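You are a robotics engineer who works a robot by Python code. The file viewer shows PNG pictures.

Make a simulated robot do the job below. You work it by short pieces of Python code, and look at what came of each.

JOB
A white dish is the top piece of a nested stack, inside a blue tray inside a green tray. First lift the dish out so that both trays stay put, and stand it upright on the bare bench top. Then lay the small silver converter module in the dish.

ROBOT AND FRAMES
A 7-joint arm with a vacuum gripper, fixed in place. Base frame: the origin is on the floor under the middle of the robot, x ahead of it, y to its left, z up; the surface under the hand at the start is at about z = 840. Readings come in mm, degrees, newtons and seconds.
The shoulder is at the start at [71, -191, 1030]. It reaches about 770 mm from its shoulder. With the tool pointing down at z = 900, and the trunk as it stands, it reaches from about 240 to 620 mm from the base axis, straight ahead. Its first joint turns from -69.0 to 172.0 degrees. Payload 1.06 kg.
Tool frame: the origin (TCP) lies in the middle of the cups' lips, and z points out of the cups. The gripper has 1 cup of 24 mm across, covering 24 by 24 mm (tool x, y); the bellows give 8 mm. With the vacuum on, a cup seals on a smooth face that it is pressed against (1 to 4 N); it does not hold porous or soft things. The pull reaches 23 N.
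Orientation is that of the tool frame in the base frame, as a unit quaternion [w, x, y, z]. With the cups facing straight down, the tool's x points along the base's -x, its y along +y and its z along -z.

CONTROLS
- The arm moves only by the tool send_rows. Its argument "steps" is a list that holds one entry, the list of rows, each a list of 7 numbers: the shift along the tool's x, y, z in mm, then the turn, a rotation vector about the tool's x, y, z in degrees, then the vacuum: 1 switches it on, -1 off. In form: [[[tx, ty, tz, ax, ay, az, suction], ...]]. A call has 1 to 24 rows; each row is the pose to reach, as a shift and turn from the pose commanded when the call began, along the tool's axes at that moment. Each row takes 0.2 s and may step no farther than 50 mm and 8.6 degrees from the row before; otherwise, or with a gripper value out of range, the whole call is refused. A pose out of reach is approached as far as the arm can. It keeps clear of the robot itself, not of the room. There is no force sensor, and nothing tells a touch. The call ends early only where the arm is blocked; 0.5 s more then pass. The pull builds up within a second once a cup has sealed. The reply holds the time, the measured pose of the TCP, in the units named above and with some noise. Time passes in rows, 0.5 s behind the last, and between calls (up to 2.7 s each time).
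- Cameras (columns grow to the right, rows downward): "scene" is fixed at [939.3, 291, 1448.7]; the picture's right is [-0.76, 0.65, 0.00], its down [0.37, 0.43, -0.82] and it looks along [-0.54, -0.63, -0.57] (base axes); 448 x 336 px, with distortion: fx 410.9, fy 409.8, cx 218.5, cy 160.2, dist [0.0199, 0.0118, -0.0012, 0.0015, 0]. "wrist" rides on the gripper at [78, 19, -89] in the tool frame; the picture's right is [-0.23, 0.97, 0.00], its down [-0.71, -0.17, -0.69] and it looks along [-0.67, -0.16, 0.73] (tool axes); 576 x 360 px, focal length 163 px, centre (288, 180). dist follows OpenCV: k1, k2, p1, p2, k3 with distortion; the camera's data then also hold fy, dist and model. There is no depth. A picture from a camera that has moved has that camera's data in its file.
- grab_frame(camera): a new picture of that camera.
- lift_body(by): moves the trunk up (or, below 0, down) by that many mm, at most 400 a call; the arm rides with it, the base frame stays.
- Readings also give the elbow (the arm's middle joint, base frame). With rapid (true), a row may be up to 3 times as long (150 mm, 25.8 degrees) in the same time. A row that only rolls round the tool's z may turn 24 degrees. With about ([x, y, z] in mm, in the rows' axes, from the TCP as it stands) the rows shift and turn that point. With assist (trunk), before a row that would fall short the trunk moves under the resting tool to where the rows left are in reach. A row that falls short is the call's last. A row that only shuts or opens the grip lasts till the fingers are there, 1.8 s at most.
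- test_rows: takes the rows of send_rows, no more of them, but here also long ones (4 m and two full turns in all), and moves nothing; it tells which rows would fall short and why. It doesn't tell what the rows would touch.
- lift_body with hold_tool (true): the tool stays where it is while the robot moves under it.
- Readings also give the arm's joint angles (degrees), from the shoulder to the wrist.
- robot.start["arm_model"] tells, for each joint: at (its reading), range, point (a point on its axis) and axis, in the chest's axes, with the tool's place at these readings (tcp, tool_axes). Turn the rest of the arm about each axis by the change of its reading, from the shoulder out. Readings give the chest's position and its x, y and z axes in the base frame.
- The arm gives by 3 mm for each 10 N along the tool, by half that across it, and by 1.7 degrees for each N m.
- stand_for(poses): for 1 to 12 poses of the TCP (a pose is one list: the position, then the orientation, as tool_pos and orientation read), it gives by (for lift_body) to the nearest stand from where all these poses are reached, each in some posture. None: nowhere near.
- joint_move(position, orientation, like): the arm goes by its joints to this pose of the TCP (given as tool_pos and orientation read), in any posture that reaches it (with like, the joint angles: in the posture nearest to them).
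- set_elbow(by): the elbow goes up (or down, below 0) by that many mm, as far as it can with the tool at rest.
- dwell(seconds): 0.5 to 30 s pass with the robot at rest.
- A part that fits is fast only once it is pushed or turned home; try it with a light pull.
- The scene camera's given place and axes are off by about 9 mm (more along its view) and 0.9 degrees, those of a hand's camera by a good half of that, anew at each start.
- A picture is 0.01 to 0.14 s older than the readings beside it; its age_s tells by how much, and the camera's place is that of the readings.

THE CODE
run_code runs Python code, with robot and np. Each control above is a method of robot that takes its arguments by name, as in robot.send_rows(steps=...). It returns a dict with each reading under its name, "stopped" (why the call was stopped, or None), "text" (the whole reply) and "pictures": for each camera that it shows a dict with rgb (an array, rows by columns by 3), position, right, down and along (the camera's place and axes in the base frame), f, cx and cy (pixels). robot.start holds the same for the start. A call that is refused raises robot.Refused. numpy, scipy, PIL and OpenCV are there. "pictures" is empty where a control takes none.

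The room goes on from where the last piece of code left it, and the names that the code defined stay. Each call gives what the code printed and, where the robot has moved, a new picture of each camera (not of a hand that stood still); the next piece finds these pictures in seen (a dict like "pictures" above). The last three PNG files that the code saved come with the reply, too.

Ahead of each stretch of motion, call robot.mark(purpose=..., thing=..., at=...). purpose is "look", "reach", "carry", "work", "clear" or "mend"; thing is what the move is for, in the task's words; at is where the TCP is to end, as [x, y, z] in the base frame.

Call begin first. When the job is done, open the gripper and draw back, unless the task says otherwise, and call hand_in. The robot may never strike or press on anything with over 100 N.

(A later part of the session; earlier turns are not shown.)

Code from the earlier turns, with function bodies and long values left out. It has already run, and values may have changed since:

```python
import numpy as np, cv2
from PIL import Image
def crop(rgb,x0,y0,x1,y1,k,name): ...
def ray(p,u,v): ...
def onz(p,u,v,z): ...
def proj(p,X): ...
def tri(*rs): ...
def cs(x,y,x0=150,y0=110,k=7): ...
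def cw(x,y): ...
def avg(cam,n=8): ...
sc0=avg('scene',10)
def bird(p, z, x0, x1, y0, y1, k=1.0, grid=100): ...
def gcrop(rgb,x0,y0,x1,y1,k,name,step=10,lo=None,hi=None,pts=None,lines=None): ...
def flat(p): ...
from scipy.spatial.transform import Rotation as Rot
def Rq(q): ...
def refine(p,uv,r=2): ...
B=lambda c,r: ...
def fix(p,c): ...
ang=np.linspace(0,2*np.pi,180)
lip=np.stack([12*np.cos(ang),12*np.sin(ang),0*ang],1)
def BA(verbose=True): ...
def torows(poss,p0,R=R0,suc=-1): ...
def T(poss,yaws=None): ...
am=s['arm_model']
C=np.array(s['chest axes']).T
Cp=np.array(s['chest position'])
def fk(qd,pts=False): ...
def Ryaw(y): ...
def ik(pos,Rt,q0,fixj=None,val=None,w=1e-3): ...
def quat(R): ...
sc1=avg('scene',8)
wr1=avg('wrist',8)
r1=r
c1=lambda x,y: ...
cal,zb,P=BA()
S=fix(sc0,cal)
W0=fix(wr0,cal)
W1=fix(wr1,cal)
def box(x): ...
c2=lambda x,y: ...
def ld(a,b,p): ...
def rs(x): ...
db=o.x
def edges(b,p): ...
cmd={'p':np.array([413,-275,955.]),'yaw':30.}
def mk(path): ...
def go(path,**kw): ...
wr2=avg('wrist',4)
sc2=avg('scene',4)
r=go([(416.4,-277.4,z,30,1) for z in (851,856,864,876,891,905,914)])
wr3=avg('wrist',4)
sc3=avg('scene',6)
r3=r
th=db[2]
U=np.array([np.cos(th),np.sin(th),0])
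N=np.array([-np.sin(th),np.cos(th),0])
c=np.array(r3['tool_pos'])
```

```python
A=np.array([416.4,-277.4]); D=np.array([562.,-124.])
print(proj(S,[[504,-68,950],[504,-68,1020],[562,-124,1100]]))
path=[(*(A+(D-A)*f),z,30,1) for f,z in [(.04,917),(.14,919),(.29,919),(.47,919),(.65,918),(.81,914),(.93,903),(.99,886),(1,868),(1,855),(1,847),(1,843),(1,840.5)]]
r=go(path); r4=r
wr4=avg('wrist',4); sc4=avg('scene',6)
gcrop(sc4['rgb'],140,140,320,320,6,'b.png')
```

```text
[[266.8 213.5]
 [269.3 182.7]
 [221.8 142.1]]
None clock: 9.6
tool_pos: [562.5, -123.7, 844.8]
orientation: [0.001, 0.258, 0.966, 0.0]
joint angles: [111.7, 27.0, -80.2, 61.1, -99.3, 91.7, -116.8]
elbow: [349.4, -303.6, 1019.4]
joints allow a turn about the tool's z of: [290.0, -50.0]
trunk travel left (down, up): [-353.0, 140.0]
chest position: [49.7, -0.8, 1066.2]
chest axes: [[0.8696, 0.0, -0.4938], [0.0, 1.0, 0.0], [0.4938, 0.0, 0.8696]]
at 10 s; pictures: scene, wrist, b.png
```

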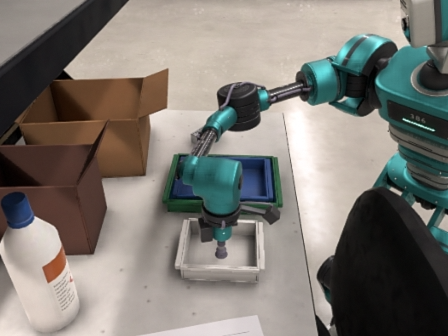

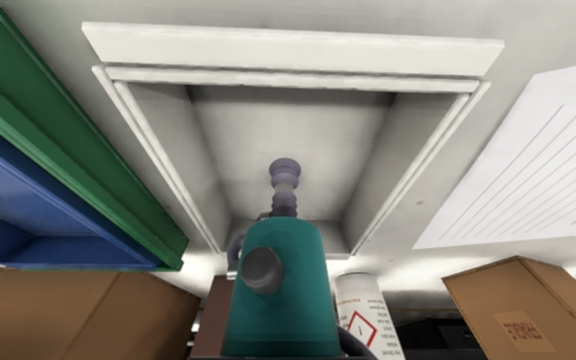

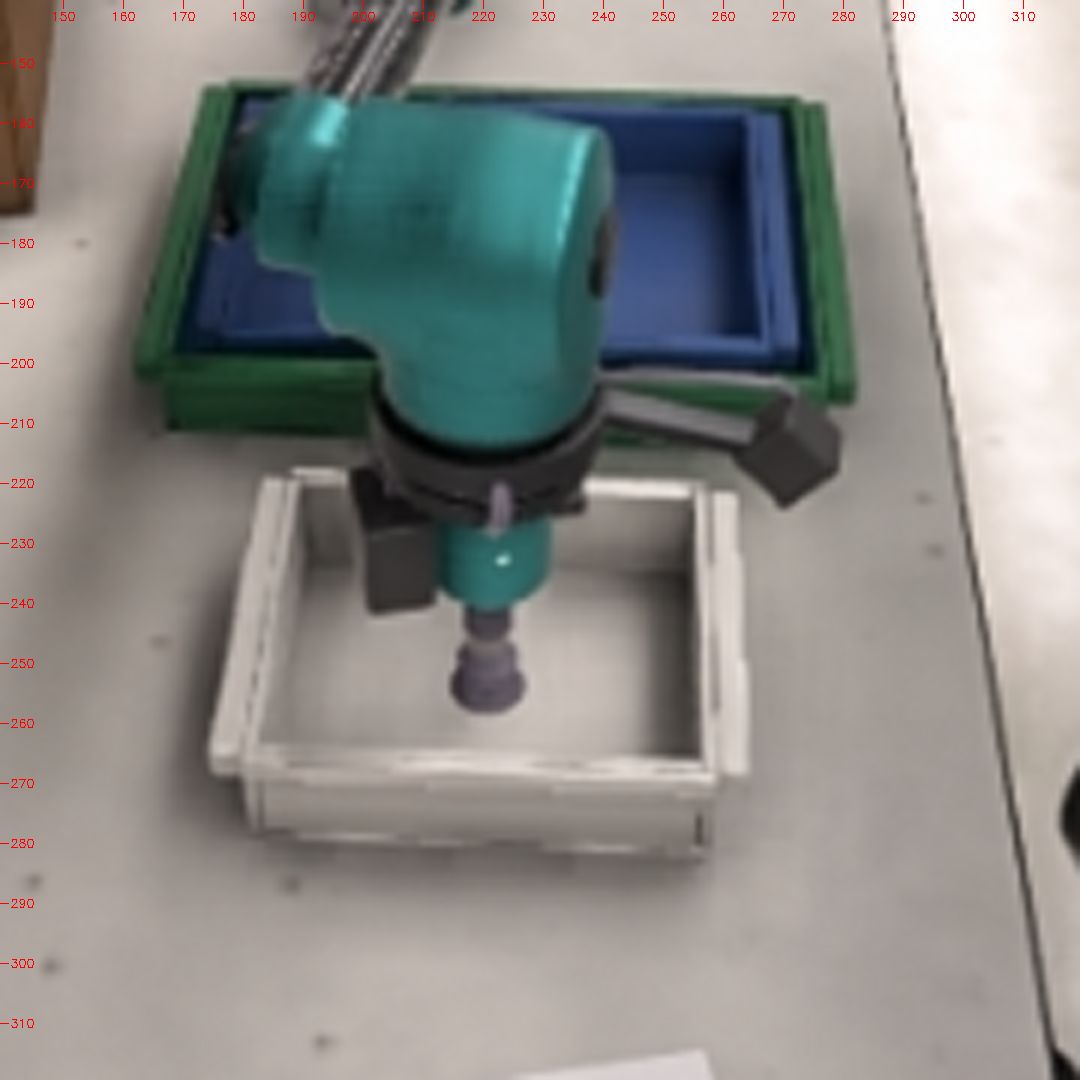

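```python
W2=fix(wr2,cal);W3=fix(wr3,cal)
ims=[bird(p,866.7,245,355,-525,-425,5,20) for p in (W1,W3,W2)]
Image.fromarray(np.hstack(ims)).save('a.png')
F=[np.array([336.3,-588.1,1022.9]),np.array([470.7,-404.6,1023.])]
gcrop(wr1['rgb'],0,200,260,360,5,'b.png',step=20,pts=proj(W1,F))
print(proj(W1,F),proj(W3,F))
def clear(pos,yaw,q0):
    qq,e=ik(np.array(pos,float),Ryaw(yaw),q0,2,-80); p,a,o_=fk(qq,True); w=o_[5]; fa=w-o_[4]; ax=np.cross(fa,[0,0,1]); ax/=np.linalg.norm(ax)
    E=np.linspace(F[0],F[1],200); d=E-w; t=d@ax; rad=np.linalg.norm(d-np.outer(t,ax),axis=1)
    return qq,ax,np.min(np.hypot(np.clip(t-86,0,None),np.clip(rad-32,0,None)))
for pos in [(430,-300,925),(350,-400,925),(301,-472,915),(301,-472,865)]:
    print(pos,clear(pos,30,np.array([112,90,-80,100,-87,91,-140.])))
```

```text
[[ 38.7 318.7]
 [233.4 315.1]] [[-15.8 372.3]
 [216.9 376.8]]
(430, -300, 925) (array([ 125.1,   68.2,  -80. ,   97.3,  -86.9,  103.1, -120.4]), array([ 0.7, -0.7,  0. ]), np.float64(67.98914824666267))
(350, -400, 925) (array([ 126.4,   90.8,  -80. ,  103.9,  -86.4,  104.5, -136.4]), array([ 0.5, -0.9,  0. ]), np.float64(56.52983330274669))
(301, -472, 915) (array([ 125.3,  103.4,  -80. ,  100.8,  -88.3,  103.7, -152.5]), array([ 0.3, -1. ,  0. ]), np.float64(50.42348416484246))
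(301, -472, 865) (array([ 112.6,  105.3,  -80. ,  102.3,  -87.4,   90.9, -152.7]), array([ 0.3, -1. ,  0. ]), np.float64(15.326831666640942))
at 10 s; pictures: a.png, b.png
```

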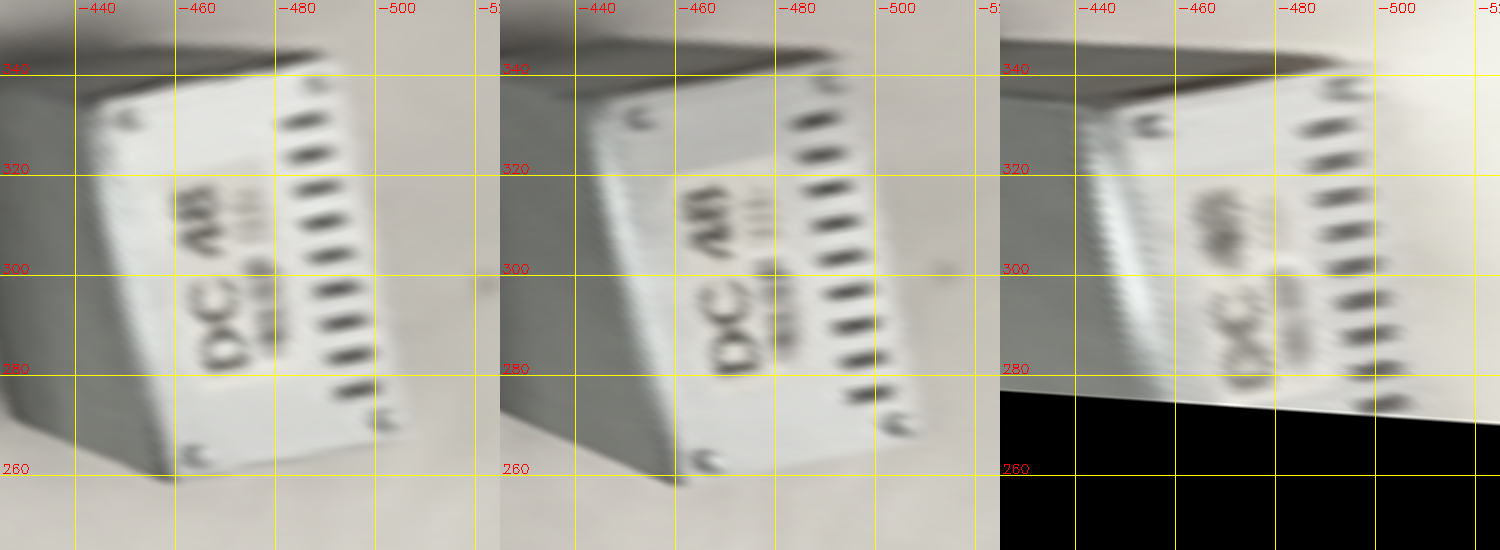

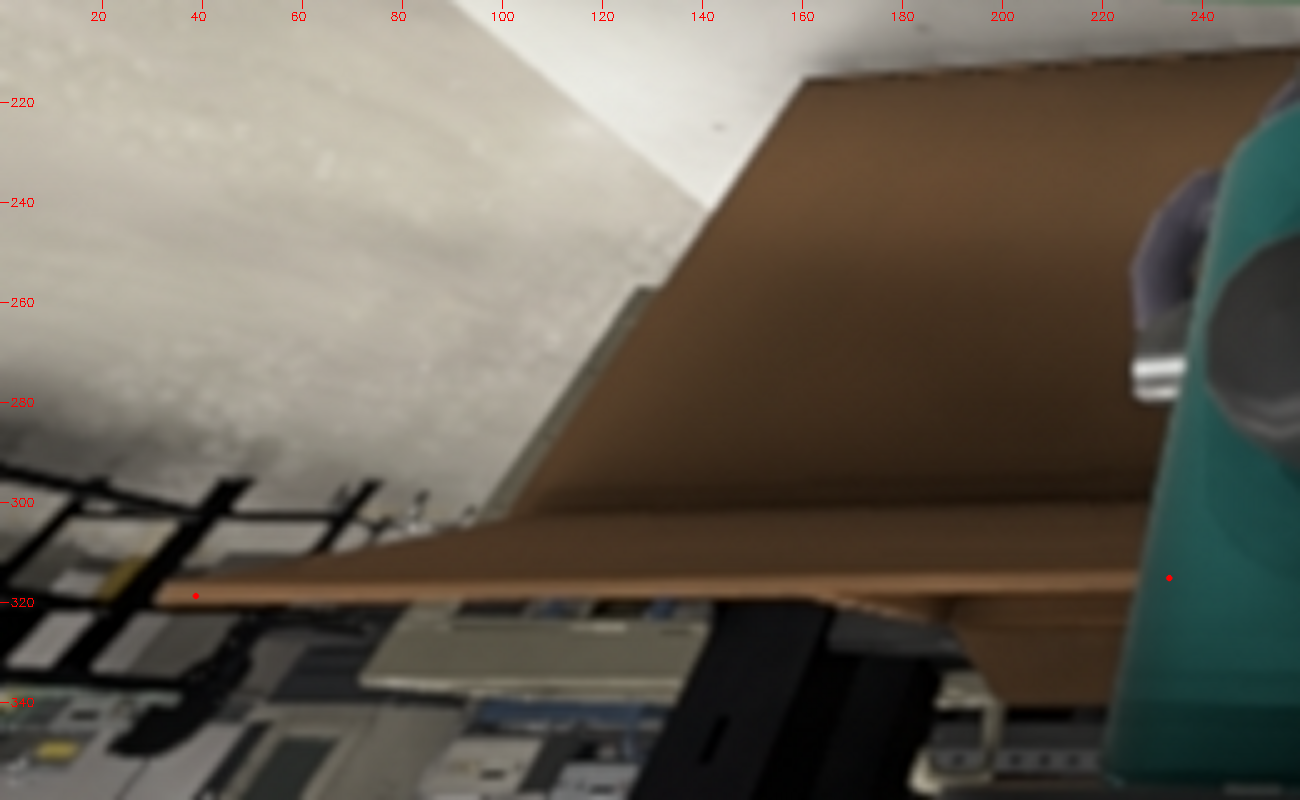

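```python
tip,e=tri(ray(S,167.7,68.3),ray(W0,168.3,195),ray(W1,31,319.5)); print(tip,e)
near=onz(S,166.8,107.7,tip[2]); print(near)
F=[tip,near]
def fk_at(r):
    global C,Cp
    C=np.array(r['chest axes']).T; Cp=np.array(r['chest position']); return fk(r['joint angles'],True)
def j6axis(qd):
    R=np.eye(3)
    for i in range(5):
        a=np.array(am['axis'][i]); R=R@Rot.from_rotvec(a/np.linalg.norm(a)*np.radians(qd[i]-am['at'][i])).as_matrix()
    return C@R@np.array(am['axis'][5])
prof=[(86,17),(77,25),(52,38),(30,42)]
def rings(w,ax):
    e1=np.cross(ax,[0,0,1]);e1/=np.linalg.norm(e1);e2=np.cross(ax,e1)
    return [w+ax*t+rr*(np.outer(np.cos(ang),e1)+np.outer(np.sin(ang),e2)) for t,rr in prof]
for r_,im,nm,bx in [(r1,sc1,'a.png',(175,30,275,120)),(r4,sc4,'b.png',(165,140,265,230))]:
    p,a,o_=fk_at(r_); ax=-j6axis(r_['joint angles']); print(p,r_['tool_pos'],ax)
    w=o_[5]+np.array(r_['tool_pos'])-p
    gcrop(im['rgb'],*bx,9,nm,lines=[proj(S,R_) for R_ in rings(w,ax)])
def clear(pos,yaw,j3):
    qq,e=ik(np.array(pos,float),Ryaw(yaw),np.array([112,100,-80,100,-87,91,-150.]),2,j3); p,a,o_=fk(qq,True); ax=-j6axis(qq)
    E=np.linspace(F[0],F[1],200); d=E-o_[5]; t=d@ax; rad=np.linalg.norm(d-np.outer(t,ax),axis=1)
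    return qq,round(e,1),np.round(ax,2).tolist(),[round(float(np.min(np.hypot(np.clip(t-a_,0,None),np.clip(rad-b_,0,None)))),1) for a_,b_ in prof]
for j3 in(-90,-80,-70,-60): print(j3,clear((301,-469,868),30,j3))
```

```text
[ 333.2 -588.7 1024.2] [np.float64(0.9815370303454684), np.float64(1.2551693098528303), np.float64(1.9412134252380033)]
[ 472.8 -403.3 1024.2]
[ 413.4 -275.9  954.2] [413.8, -274.0, 954.2] [ 0.6 -0.8 -0. ]
[ 563.2 -124.9  844.4] [562.5, -123.7, 844.8] [ 0.5 -0.8  0. ]
-90 (array([ 118.3,  104. ,  -90. ,  102.4,  -90. ,   88.7, -151.6]), np.float64(0.0), [-0.03, -1.0, -0.0], [40.3, 38.2, 40.9, 49.7])
-80 (array([ 105. ,  104.3,  -80. ,  102.4,  -87.4,   85.2, -151.7]), np.float64(0.0), [-0.03, -1.0, -0.0], [40.4, 38.3, 40.9, 49.7])
-70 (array([  91.4,  105.3,  -70. ,  102.5,  -84.5,   81.3, -152. ]), np.float64(0.0), [-0.03, -1.0, -0.0], [40.7, 38.5, 41.0, 49.7])
-60 (array([  76.7,  107.4,  -60. ,  102.6,  -80.8,   76.4, -152.7]), np.float64(0.0), [-0.05, -1.0, -0.0], [41.3, 39.1, 41.3, 49.8])
at 10 s; pictures: a.png, b.png
```

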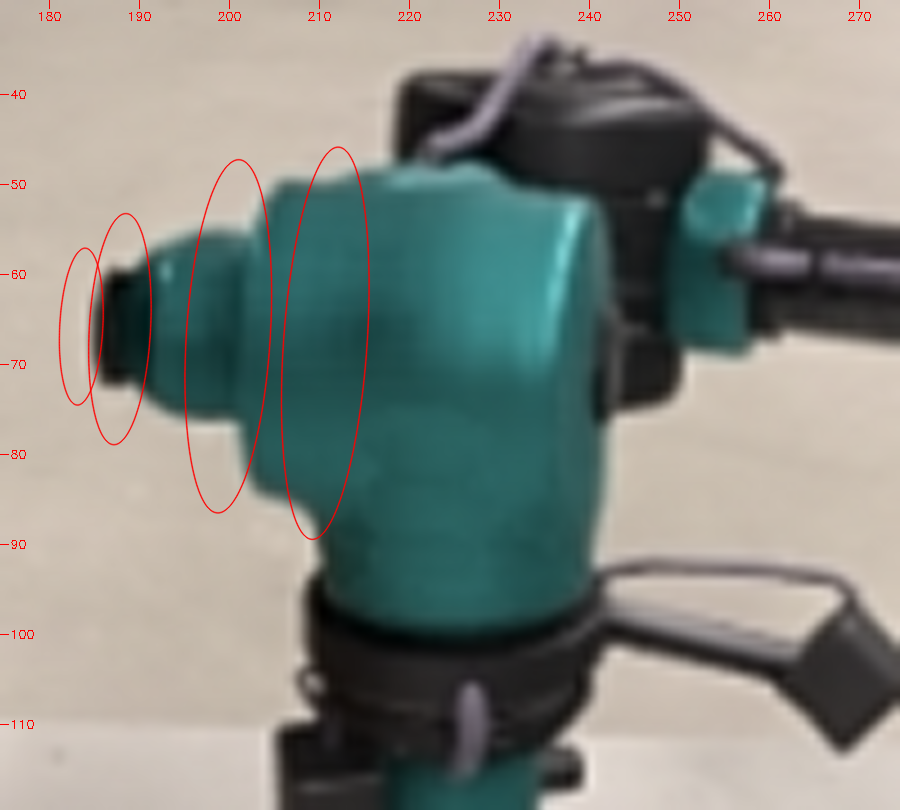

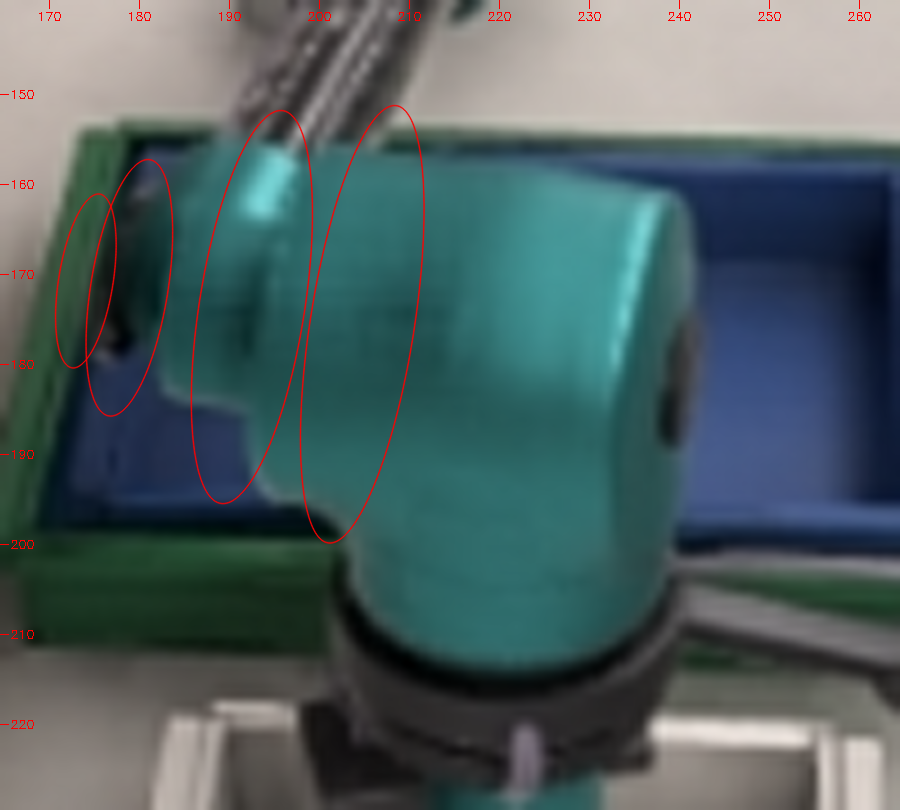

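```python
robot.mark(purpose='clear',thing='white dish',at=[562,-124,900])
r=go([(562,-124,z,30,-1) for z in (841,842,843,848,861,881,900)])
if r is not None and r['stopped'] is None:
    M=np.array([301.3,-468.5])
    robot.mark(purpose='reach',thing='silver converter module',at=[301,-469,865])
    fs=[.02,.07,.15,.25,.36,.47,.58,.69,.79,.88,.945,.985,1]
    zs=[912,921,926,928,929,929,929,928,926,922,916,909,904]
    path=[(*(D+(M-D)*f+np.array([-.8,.6])*14*np.sin(np.pi*f)),z,30,-1) for f,z in zip(fs,zs)]
    r=go(path); r5=r
    wr5=avg('wrist',6); sc5=avg('scene',6)
    gcrop(wr5['rgb'],210,70,370,210,7,'a.png')
    gcrop(sc5['rgb'],130,20,320,300,4,'b.png',step=20)
```

```text
None clock: 11.7
tool_pos: [561.7, -125.0, 899.6]
orientation: [0.001, 0.258, 0.966, 0.001]
joint angles: [117.0, 27.1, -78.6, 61.6, -97.1, 97.7, -116.4]
elbow: [348.5, -305.1, 1049.2]
joints allow a turn about the tool's z of: [290.0, -50.0]
trunk travel left (down, up): [-353.0, 140.0]
chest position: [50.1, -0.8, 1066.1]
chest axes: [[0.8693, 0.0, -0.4943], [0.0, 1.0, 0.0], [0.4943, 0.0, 0.8693]]
None clock: 14.7
tool_pos: [302.3, -469.4, 904.0]
orientation: [0.0, 0.257, 0.966, 0.001]
joint angles: [110.6, 104.0, -77.6, 101.9, -87.1, 93.1, -152.0]
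elbow: [23.2, -493.7, 1068.8]
joints allow a turn about the tool's z of: [320.0, -20.0]
trunk travel left (down, up): [-353.0, 140.0]
chest position: [49.7, -0.2, 1065.4]
chest axes: [[0.8701, 0.0, -0.4929], [0.0, 1.0, 0.0], [0.4929, 0.0, 0.8701]]
at 15 s; pictures: scene, wrist, a.png, b.png
```

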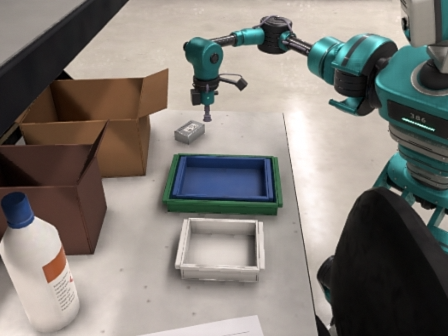

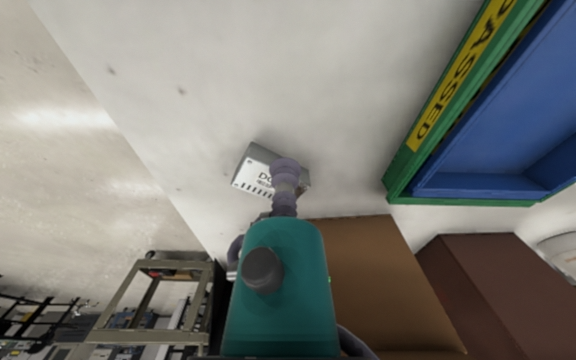

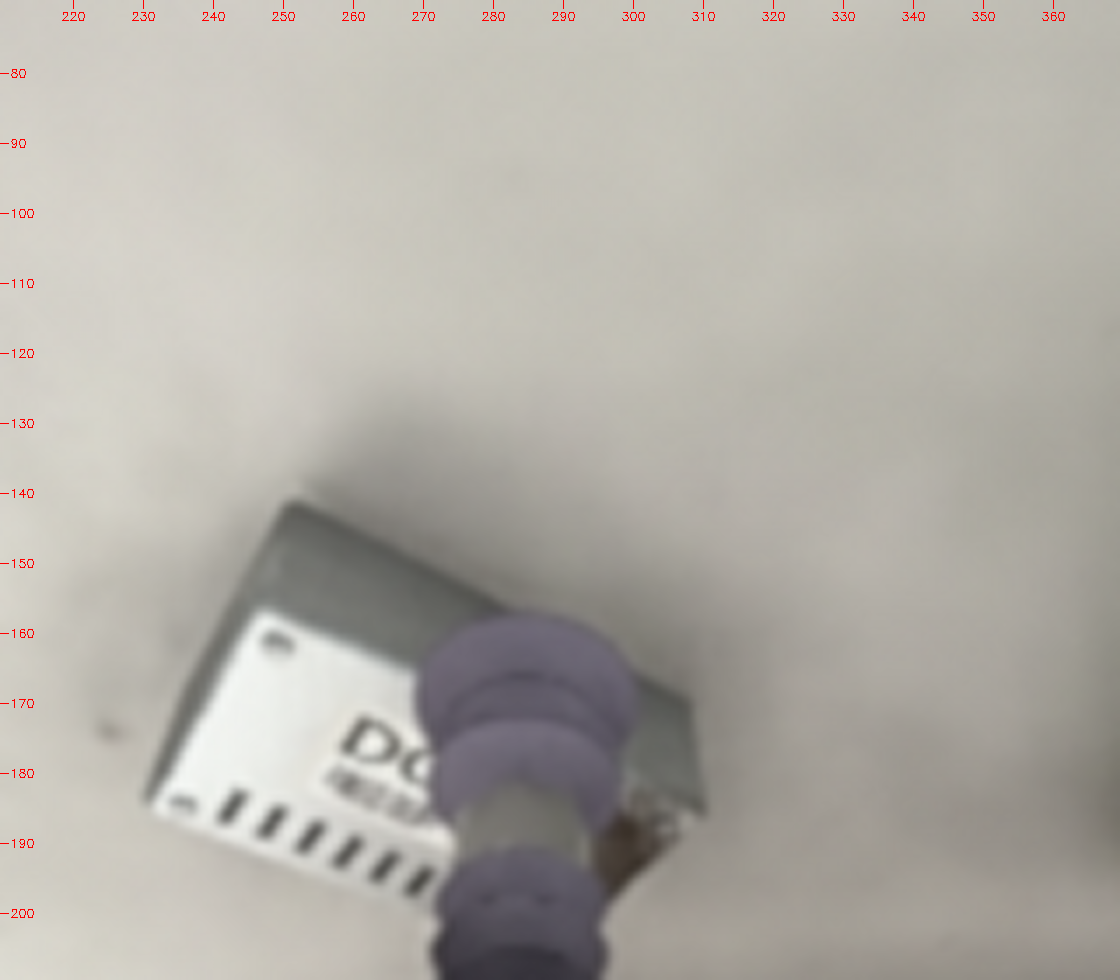

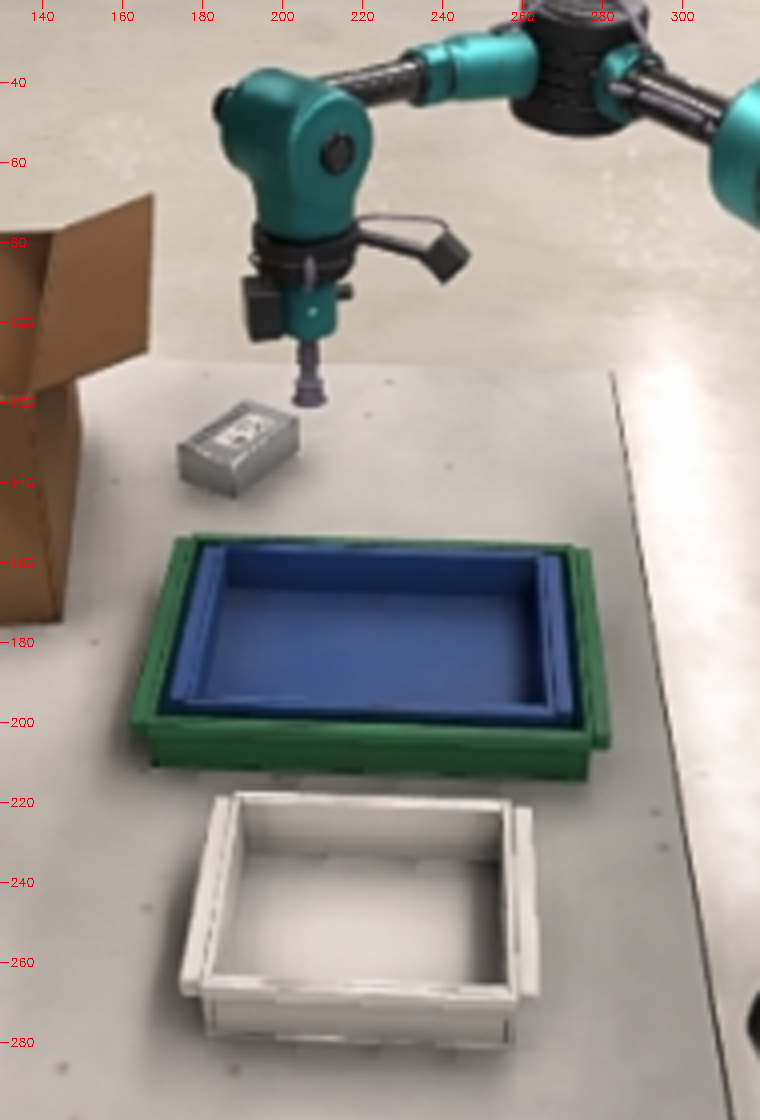

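```python
ims=[cv2.resize(np.ascontiguousarray(p['rgb'][105:160,160:240]),None,fx=5,fy=5,interpolation=cv2.INTER_CUBIC) for p in (sc0,sc1,sc2,sc3,sc4,sc5)]
Image.fromarray(np.vstack([np.hstack(ims[:3]),np.hstack(ims[3:])])).save('a.png')
sc5b=avg('scene',8); wr5b=avg('wrist',6)
print(np.abs(sc5b['rgb'][115:150,168:225].astype(int)-sc5['rgb'][115:150,168:225]).max())
gcrop(sc5b['rgb'],168,114,215,150,20,'b.png',step=5)
W5=fix(wr5b,cal)
Image.fromarray(bird(W5,868.7,270,400,-570,-440,7,20)).save('c.png')
c5=lambda x,y:np.array(cs(x,y,210,70,7))
for uv in [c5(257,607),c5(146,806),c5(708,812)]: print(onz(W5,*uv,868.7))
for uv in [c5(290,498),c5(692,698)]: print(onz(W5,*uv,840))
```

```text
2
[ 283.1 -504.7  868.7]
[ 294.4 -549.7  868.7]
[ 357.7 -484.   868.7]
[ 282.6 -504.6  840. ]
[ 357.4 -484.   840. ]
at 15 s; pictures: a.png, b.png, c.png
```

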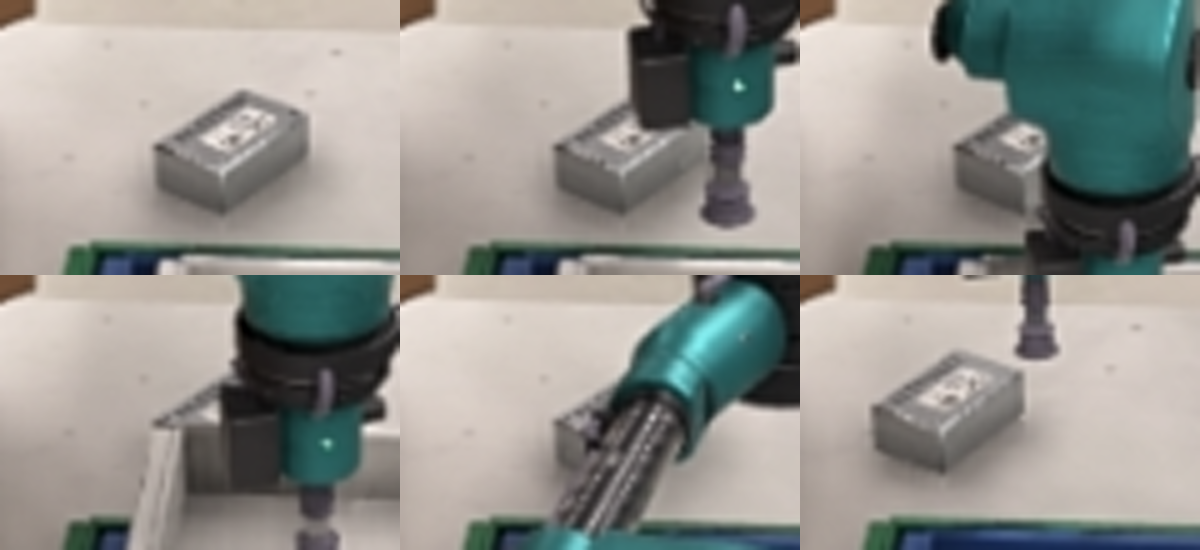

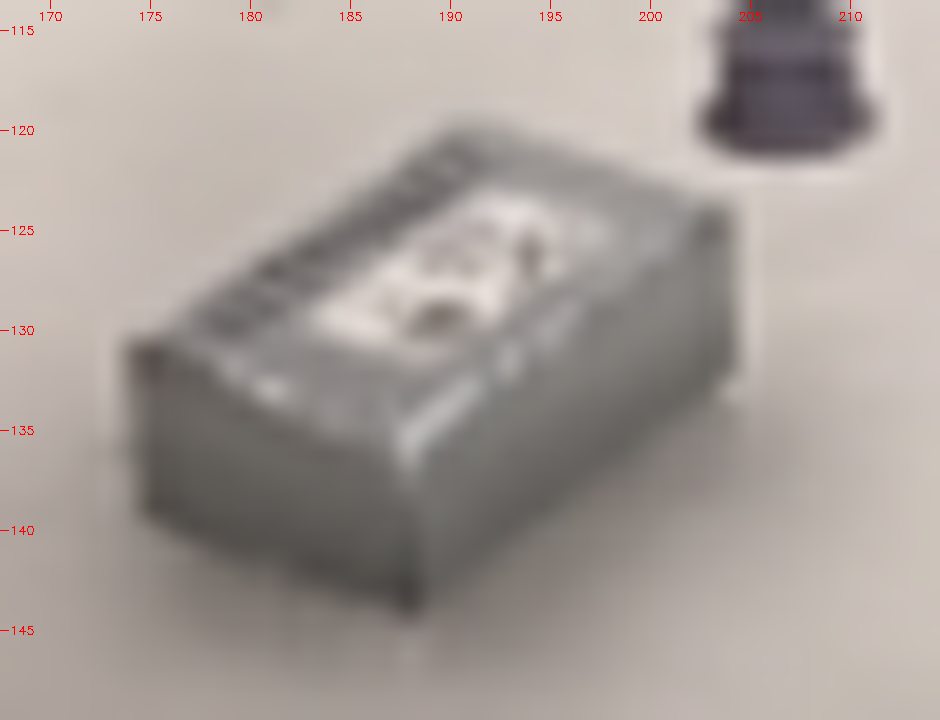

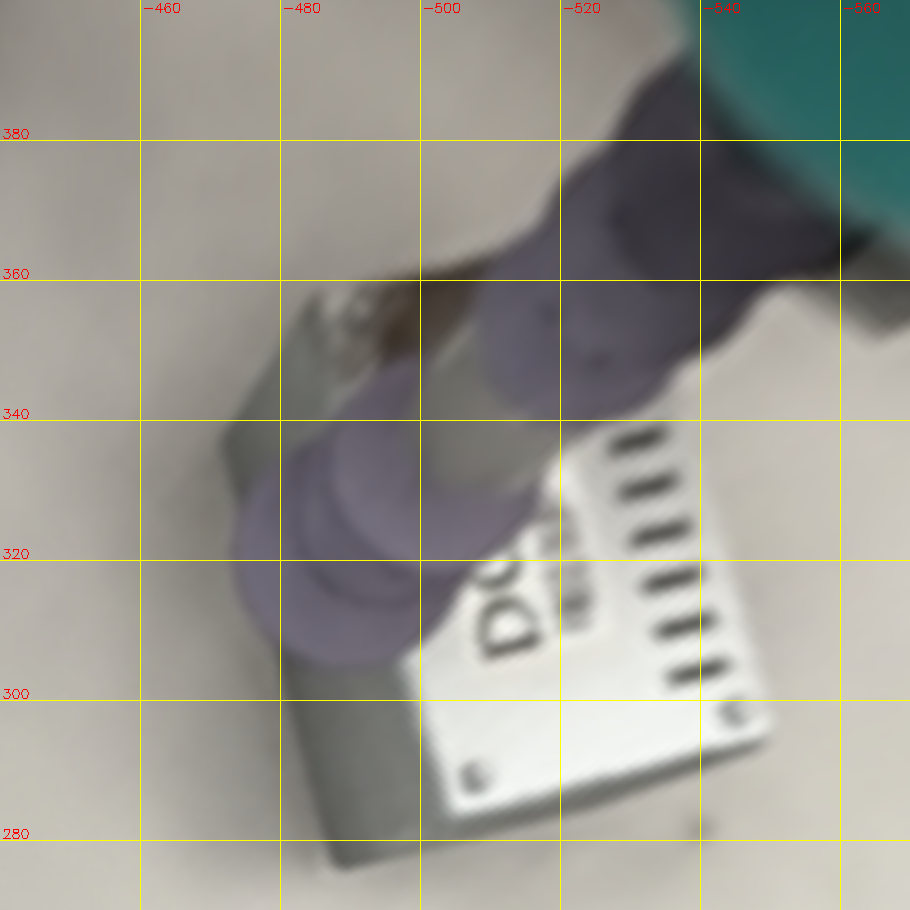

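```python
fk_at(r5)
# flap check from the present wrist view and scene
E=np.linspace(F[0],F[1],300)
prof=[(82,14),(72,22),(50,36),(-32,36)]
def gaps(qq,dp=np.zeros(3)):
    p,a,o_=fk(qq,True); w=o_[5]+dp; ax=-j6axis(qq)
    d=E-w; t=d@ax; rad=np.linalg.norm(d-np.outer(t,ax),axis=1); g=[]
    for hi,rr in [(82,14),(72,23),(50,37)]:
        g.append(np.min(np.hypot(np.clip(t-hi,0,None)+np.clip(-33-t,0,None),np.clip(rad-rr,0,None))))
    z=a[:,2]; t=d@z; rad=np.linalg.norm(d-np.outer(t,z),axis=1)
    g.append(np.min(np.hypot(np.clip(t-90,0,None)+np.clip(-t,0,None),np.clip(rad-33,0,None))))
    return np.round(g).tolist(),np.round(ax,2).tolist()
a_=np.array([np.cos(np.radians(15.2)),np.sin(np.radians(15.2))]); b_=np.array([-a_[1],a_[0]])
Mc=(np.array([294.4,-549.7])+np.array([357.7,-484.]))/2; G=Mc-4*a_+4.5*b_; print(Mc,G)
print('now',gaps(r5['joint angles']))
for pos in [(302,-469,904),(*G,900),(*G,868)]:
    print(pos); q0=np.array(r5['joint angles'])
    for j5 in (-87,-70,-60,-50,-40,-30,-20,-10,0):
        qq,e=ik(np.array(pos,float),Ryaw(75),q0+np.array([-10,5,5,0,0,0,0]),4,j5); q0=qq
        print('  ',qq,round(e,1),'elbow',fk(qq,True)[2][3],gaps(qq))
```

```text
[ 326.  -516.9] [ 321.  -513.6]
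now ([66.0, 62.0, 59.0, 64.0], [-0.03, -1.0, -0.0])
(302, -469, 904)
   [ 110.1  103.9  -77.   101.8  -87.    93.3 -106.8] 0.0 elbow [  23.4 -491.1 1069.3] ([67.0, 63.0, 59.0, 64.0], [-0.03, -1.0, -0.0])
   [  57.2  115.8  -45.   102.6  -70.    71.7 -111.3] 0.0 elbow [  32.7 -472.  1165. ] ([70.0, 65.0, 61.0, 64.0], [-0.11, -0.99, -0.0])
   [  44.2  123.9  -43.   103.6  -60.    61.4 -116.5] 0.0 elbow [  48.9 -452.9 1207.7] ([75.0, 69.0, 63.0, 64.0], [-0.2, -0.98, -0.0])
   [  35.7  130.9  -44.2  105.   -50.    53.1 -123. ] 0.0 elbow [  68.1 -432.5 1239.2] ([81.0, 74.0, 66.0, 64.0], [-0.31, -0.95, -0.0])
   [  29.3  136.9  -46.4  106.6  -40.    46.8 -130.4] 0.0 elbow [  87.6 -412.7 1261.6] ([88.0, 81.0, 71.0, 64.0], [-0.43, -0.9, -0.0])
   [  24.3  142.1  -48.9  108.5  -30.    41.9 -138.4] 0.0 elbow [ 106.4 -394.1 1277.4] ([97.0, 89.0, 76.0, 64.0], [-0.55, -0.84, -0.0])
   [  20.   146.5  -51.2  110.7  -20.    38.4 -146.8] 0.0 elbow [ 124.3 -376.8 1288.4] ([99.0, 90.0, 76.0, 64.0], [-0.67, -0.75, -0.0])
   [  16.8  147.   -53.2  110.4  -11.    36.9 -155.5] 14.2 elbow [ 136.9 -375.2 1286.2] ([86.0, 77.0, 63.0, 57.0], [-0.77, -0.64, -0.03])
   [  13.9  147.   -55.1  110.7   -1.9   35.1 -164.6] 29.6 elbow [ 147.8 -375.6 1282.3] ([73.0, 65.0, 51.0, 52.0], [-0.86, -0.51, -0.06])
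(np.float64(321.01008271822684), np.float64(-513.556182489438), 900)
   [ 103.   100.7  -71.9   89.6  -87.    91.9 -115.5] 0.0 elbow [  41.9 -493.  1072.3] ([50.0, 41.0, 31.0, 22.0], [-0.18, -0.98, -0.0])
   [  53.1  111.2  -41.4   90.4  -70.    74.5 -119. ] 0.0 elbow [  50.3 -479.7 1147.9] ([52.0, 43.0, 32.0, 22.0], [-0.24, -0.97, -0.0])
   [  41.   118.4  -39.9   91.4  -60.    65.7 -123.1] 0.0 elbow [  63.5 -465.8 1184.4] ([54.0, 45.0, 34.0, 22.0], [-0.31, -0.95, -0.0])
   [  32.7  124.9  -41.3   92.7  -50.    58.3 -128.4] 0.0 elbow [  79.9 -449.8 1213.5] ([58.0, 49.0, 36.0, 22.0], [-0.4, -0.92, -0.0])
   [  26.4  130.7  -43.8   94.4  -40.    52.3 -134.7] 0.0 elbow [  97.7 -433.3 1235.7] ([62.0, 53.0, 39.0, 22.0], [-0.5, -0.87, -0.0])
   [  21.2  135.8  -46.6   96.3  -30.    47.6 -141.7] 0.0 elbow [ 115.8 -416.8 1252.2] ([66.0, 57.0, 43.0, 22.0], [-0.6, -0.8, -0.0])
   [  16.7  140.4  -49.3   98.4  -20.    44.  -149.2] 0.0 elbow [ 133.8 -400.7 1264.3] ([64.0, 55.0, 41.0, 22.0], [-0.7, -0.72, -0.0])
   [  12.6  144.5  -51.8  100.6  -10.    41.5 -157. ] 0.0 elbow [ 151.6 -385.1 1272.8] ([61.0, 52.0, 38.0, 22.0], [-0.79, -0.62, -0.0])
   [   9.   147.   -54.   101.9   -0.4   40.2 -165.1] 5.8 elbow [ 167.3 -375.4 1274.6] ([55.0, 46.0, 33.0, 19.0], [-0.87, -0.5, -0.01])
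(np.float64(321.01008271822684), np.float64(-513.556182489438), 868)
   [ 103.   100.6  -77.8   89.9  -87.    85.9 -115.5] 0.0 elbow [  42.3 -493.2 1069.2] ([23.0, 14.0, 8.0, 22.0], [-0.18, -0.98, -0.0])
   [  49.4  110.1  -43.3   90.7  -70.    68.8 -119. ] 0.0 elbow [  57.9 -481.6 1142.6] ([26.0, 17.0, 9.0, 22.0], [-0.24, -0.97, -0.0])
   [  36.7  116.8  -40.8   91.6  -60.    60.2 -123.1] 0.0 elbow [  73.8 -469.2 1176.7] ([30.0, 21.0, 11.0, 22.0], [-0.31, -0.95, -0.0])
   [  28.3  123.   -41.6   93.   -50.    53.1 -128.4] 0.0 elbow [  91.7 -455.  1203.3] ([35.0, 26.0, 15.0, 22.0], [-0.4, -0.92, -0.0])
   [  22.1  128.4  -43.7   94.6  -40.    47.4 -134.7] 0.0 elbow [ 109.9 -440.2 1223.3] ([41.0, 32.0, 19.0, 22.0], [-0.5, -0.87, -0.0])
   [  17.1  133.2  -46.    96.5  -30.    42.8 -141.7] 0.0 elbow [ 127.7 -425.7 1238.1] ([47.0, 38.0, 24.0, 22.0], [-0.6, -0.8, -0.0])
   [  12.9  137.4  -48.3   98.6  -20.    39.4 -149.2] 0.0 elbow [ 144.8 -411.4 1248.9] ([43.0, 35.0, 21.0, 22.0], [-0.7, -0.72, -0.0])
   [   9.1  141.3  -50.5  100.9  -10.    36.9 -157. ] 0.0 elbow [ 161.4 -397.6 1256.7] ([40.0, 31.0, 17.0, 22.0], [-0.79, -0.62, -0.0])
   [   5.6  144.9  -52.4  103.2   -0.    35.2 -165.1] 0.0 elbow [ 177.8 -383.8 1261.9] ([37.0, 28.0, 15.0, 22.0], [-0.87, -0.5, -0.0])
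at 15 s; pictures: none, as the robot has not moved
```

```python
away=np.array([-0.8,0.6,0])
def Rl(yaw,lean): return Rot.from_rotvec(np.cross([0,0,1],away)*np.radians(lean)).as_matrix()@Ryaw(yaw)
print(Rl(30,4)[:,2].round(3).tolist())
G=Mc-4.5*a_+4.5*b_
for lean in (0,3,4,5):
    for z in (900,884,868):
        qq,e=ik(np.array([*G,z]),Rl(36,lean),np.array(r5['joint angles']),2,-77)
        print(lean,z,qq,round(e,1),gaps(qq))
p,a,o_=fk(r5['joint angles'],True); print(p,r5['tool_pos'])
prof=[(82,14),(72,23),(50,37),(-33,37)]
gcrop(sc5b['rgb'],150,25,260,150,8,'a.png',lines=[proj(S,R_) for R_ in rings(o_[5]+np.array(r5['tool_pos'])-p,-j6axis(r5['joint angles']))]+[proj(S,F)])
```

```text
[0.056, -0.042, -0.998]
0 900 [ 109.6  100.4  -77.    89.7  -88.2   93.2 -154.5] 0.0 ([50.0, 41.0, 31.0, 22.0], [-0.18, -0.98, -0.0])
0 884 [ 105.7  100.7  -77.    89.9  -87.5   89.4 -154.5] 0.0 ([36.0, 27.0, 18.0, 22.0], [-0.18, -0.98, -0.0])
0 868 [ 101.9  100.7  -77.    89.9  -86.8   85.7 -154.5] 0.0 ([23.0, 14.0, 8.0, 22.0], [-0.18, -0.98, -0.0])
3 900 [ 109.5  102.   -77.    92.2  -89.2   90.4 -153.5] 0.0 ([55.0, 46.0, 37.0, 29.0], [-0.17, -0.99, 0.02])
3 884 [ 105.5  102.2  -77.    92.4  -88.5   86.5 -153.5] 0.0 ([41.0, 33.0, 25.0, 30.0], [-0.16, -0.99, 0.02])
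3 868 [ 101.6  102.3  -77.    92.4  -87.8   82.7 -153.4] 0.0 ([30.0, 21.0, 16.0, 30.0], [-0.16, -0.99, 0.02])
4 900 [ 109.5  102.5  -77.    93.   -89.5   89.5 -153.2] 0.0 ([57.0, 48.0, 39.0, 31.0], [-0.16, -0.99, 0.03])
4 884 [ 105.5  102.7  -77.    93.2  -88.8   85.6 -153.1] 0.0 ([43.0, 35.0, 28.0, 32.0], [-0.16, -0.99, 0.03])
4 868 [ 101.5  102.8  -77.    93.3  -88.2   81.7 -153. ] 0.0 ([32.0, 23.0, 19.0, 33.0], [-0.16, -0.99, 0.03])
5 900 [ 109.4  103.   -77.    93.9  -89.9   88.6 -152.9] 0.0 ([58.0, 49.0, 41.0, 33.0], [-0.16, -0.99, 0.04])
5 884 [ 105.4  103.3  -77.    94.1  -89.2   84.6 -152.7] 0.0 ([45.0, 37.0, 30.0, 34.0], [-0.15, -0.99, 0.04])
5 868 [ 101.4  103.3  -77.    94.1  -88.6   80.7 -152.6] 0.0 ([34.0, 26.0, 21.0, 36.0], [-0.15, -0.99, 0.04])
[ 301.9 -468.9  902.8] [302.3, -469.4, 904.0]
at 15 s; pictures: a.png
```

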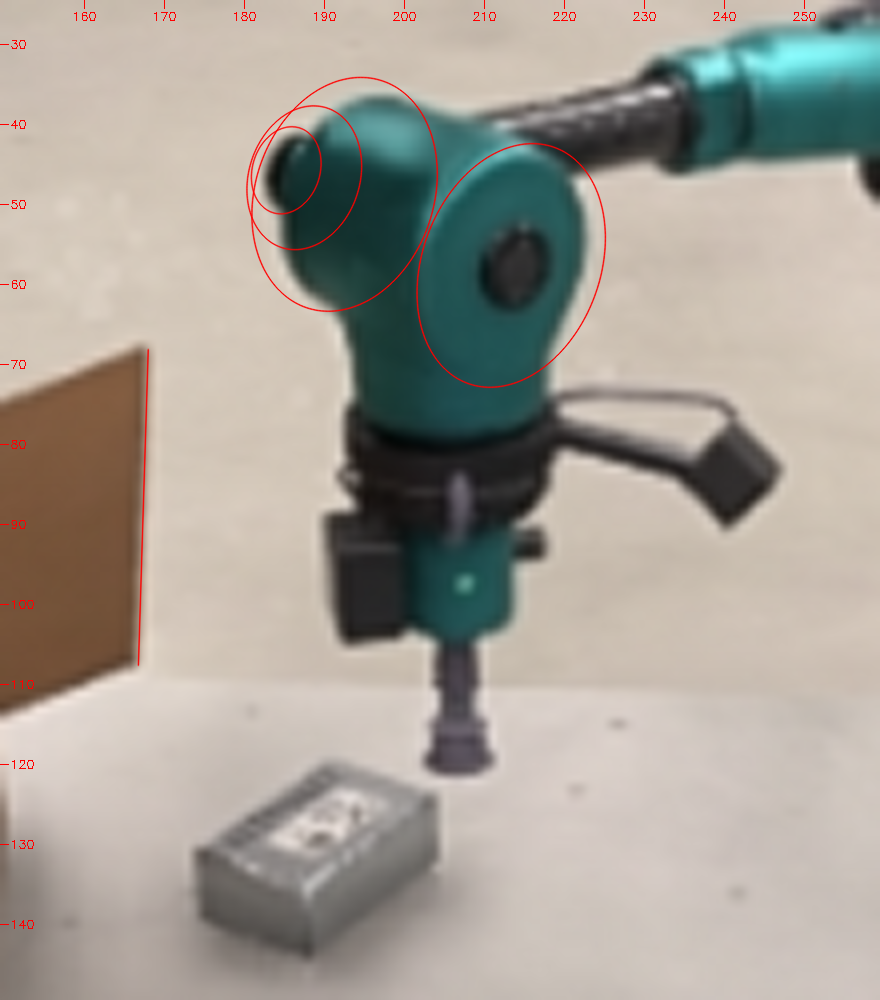

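```python
cmd['R']=Ryaw(cmd['yaw'])
def mk(path):
    R=cmd['R']
    return [[float(v) for v in R.T@(np.array(p[:3],float)-cmd['p'])]+[float(v) for v in np.degrees(Rot.from_matrix(R.T@Rl(p[3],p[4])).as_rotvec())]+[int(p[5])] for p in path]
def go(path,**kw):
    rows=mk(path); t=robot.test_rows(steps=[rows])['text']
    if 'every row' not in t: print('NOT SENT',t); return None
    r=robot.send_rows(steps=[rows],**kw); cmd['p']=np.array(path[-1][:3],float); cmd['R']=Rl(path[-1][3],path[-1][4])
    print(r['stopped'],r['text']); return r
robot.mark(purpose='reach',thing='silver converter module',at=[float(G[0]),float(G[1]),865])
r=go([(*(M+(G-M)*f),z,30+8*f,3*min(1,f*1.3),-1) for f,z in [(.12,903),(.42,900),(.75,895),(.95,888),(1,882)]]); r6=r
wr6=avg('wrist',6); sc6=avg('scene',6); W6=fix(wr6,cal)
circ=np.array([*G,868.7])+lip
gcrop(wr6['rgb'],210,100,370,230,7,'a.png',lines=[proj(W6,circ)])
gcrop(sc6['rgb'],140,25,250,155,8,'b.png',lines=[proj(S,circ)])
Image.fromarray(bird(W6,868.7,270,400,-570,-440,7,20)).save('c.png')
fk_at(r6); print(gaps(r6['joint angles']),G)
```

```text
None clock: 16.1
tool_pos: [320.1, -514.2, 881.0]
orientation: [0.025, 0.323, 0.946, -0.007]
joint angles: [108.0, 102.0, -79.5, 92.2, -88.9, 86.5, -151.9]
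elbow: [30.5, -489.9, 1070.2]
joints allow a turn about the tool's z of: [320.0, -20.0]
trunk travel left (down, up): [-353.0, 140.0]
chest position: [49.7, -0.2, 1065.4]
chest axes: [[0.8701, 0.0, -0.4929], [0.0, 1.0, 0.0], [0.4929, 0.0, 0.8701]]
([38.0, 29.0, 22.0, 29.0], [-0.17, -0.99, 0.02]) [ 320.5 -513.7]
at 16 s; pictures: scene, wrist, a.png, b.png, c.png
```

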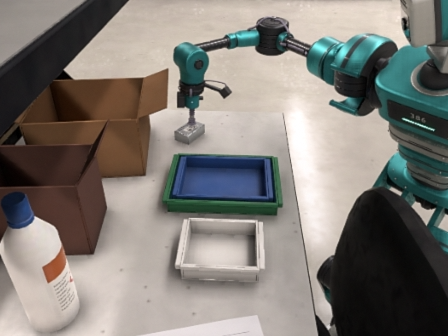

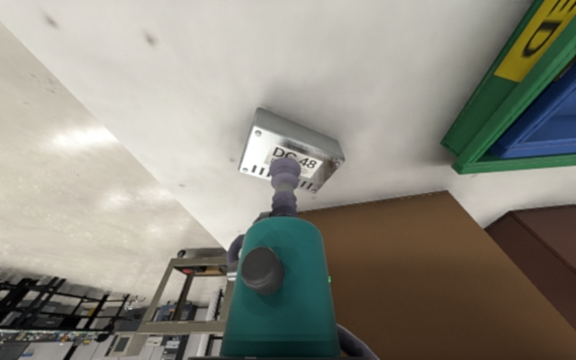

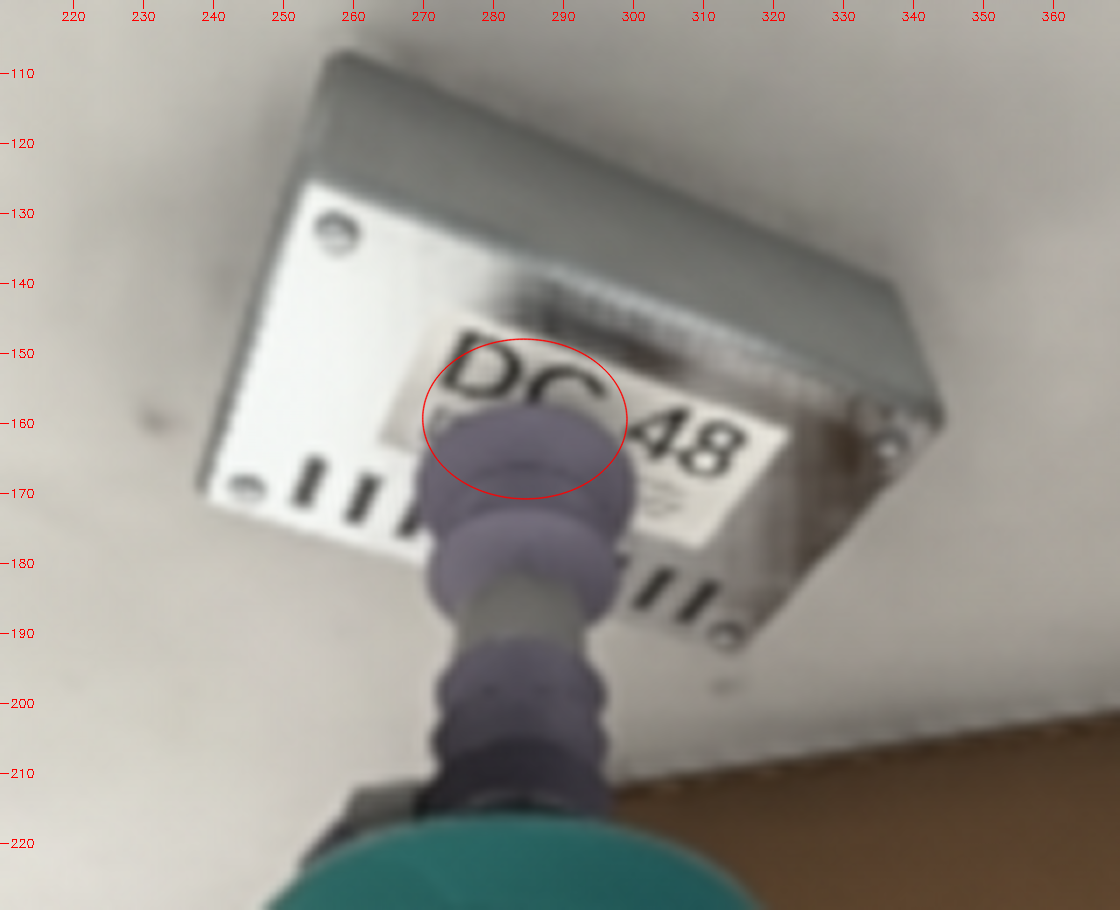

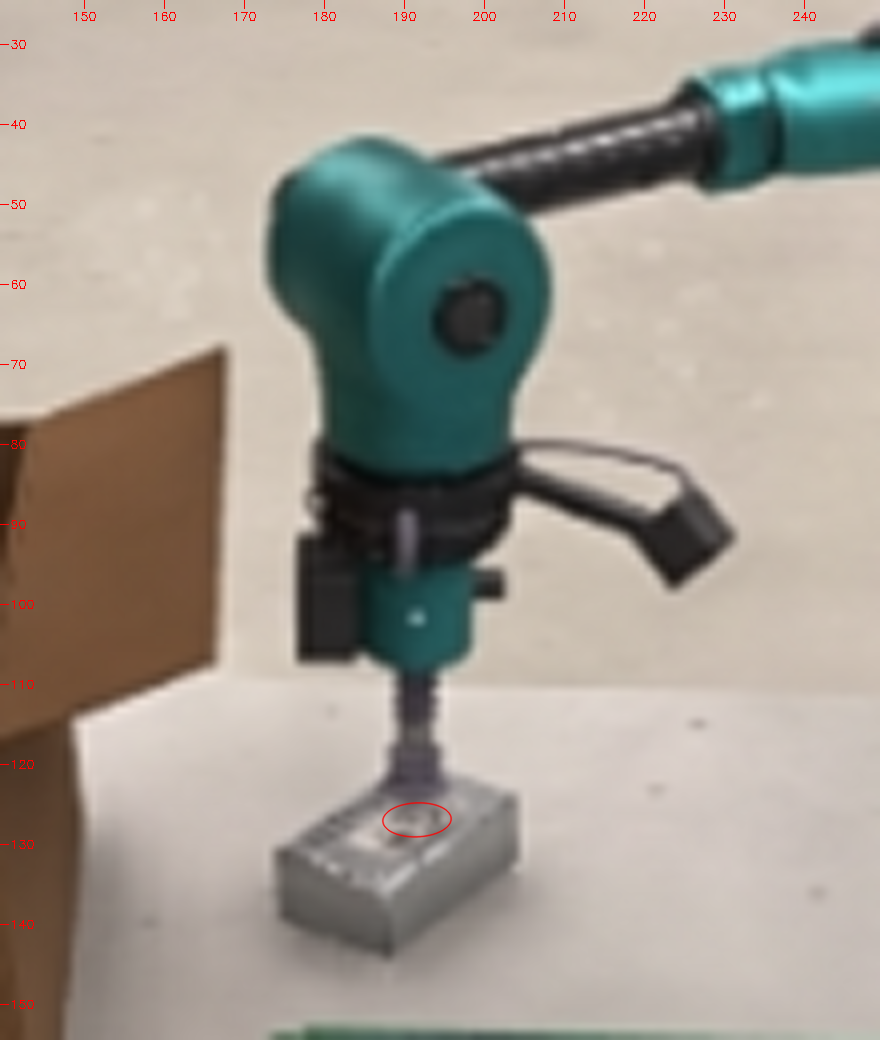

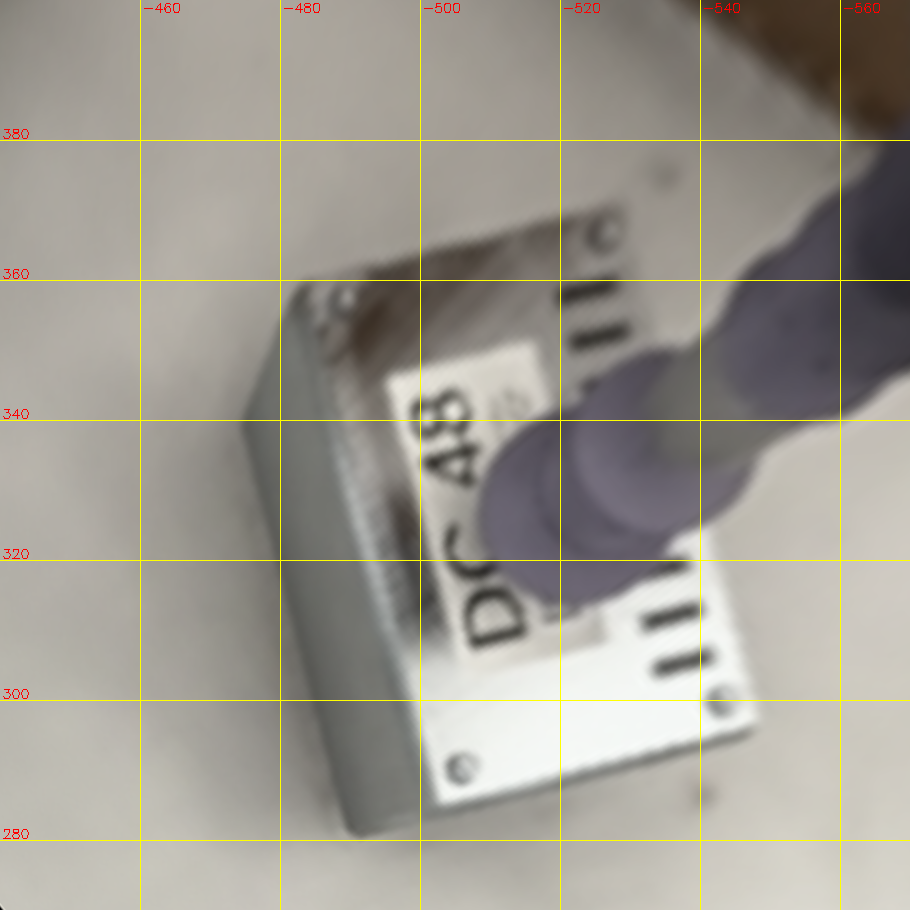

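```python
G=np.array([322.,-512.5])
r=go([(*G,z,38,3,1) for z in (875,869.5,866,864.5,864.5)]); r7=r
wr7=avg('wrist',4); sc7=avg('scene',4)
gcrop(wr7['rgb'],210,100,370,230,7,'a.png')
gcrop(sc7['rgb'],140,25,250,155,8,'b.png')
```

```text
None clock: 17.1
tool_pos: [322.3, -511.5, 869.4]
orientation: [0.024, 0.328, 0.945, -0.007]
joint angles: [106.7, 101.6, -80.8, 92.2, -88.8, 84.0, -151.0]
elbow: [34.1, -491.2, 1070.2]
joints allow a turn about the tool's z of: [320.0, -20.0]
trunk travel left (down, up): [-353.0, 140.0]
chest position: [49.7, 0.3, 1066.9]
chest axes: [[0.8704, -0.0003, -0.4924], [0.0, 1.0, -0.0006], [0.4924, 0.0005, 0.8704]]
at 17 s; pictures: scene, wrist, a.png, b.png
```

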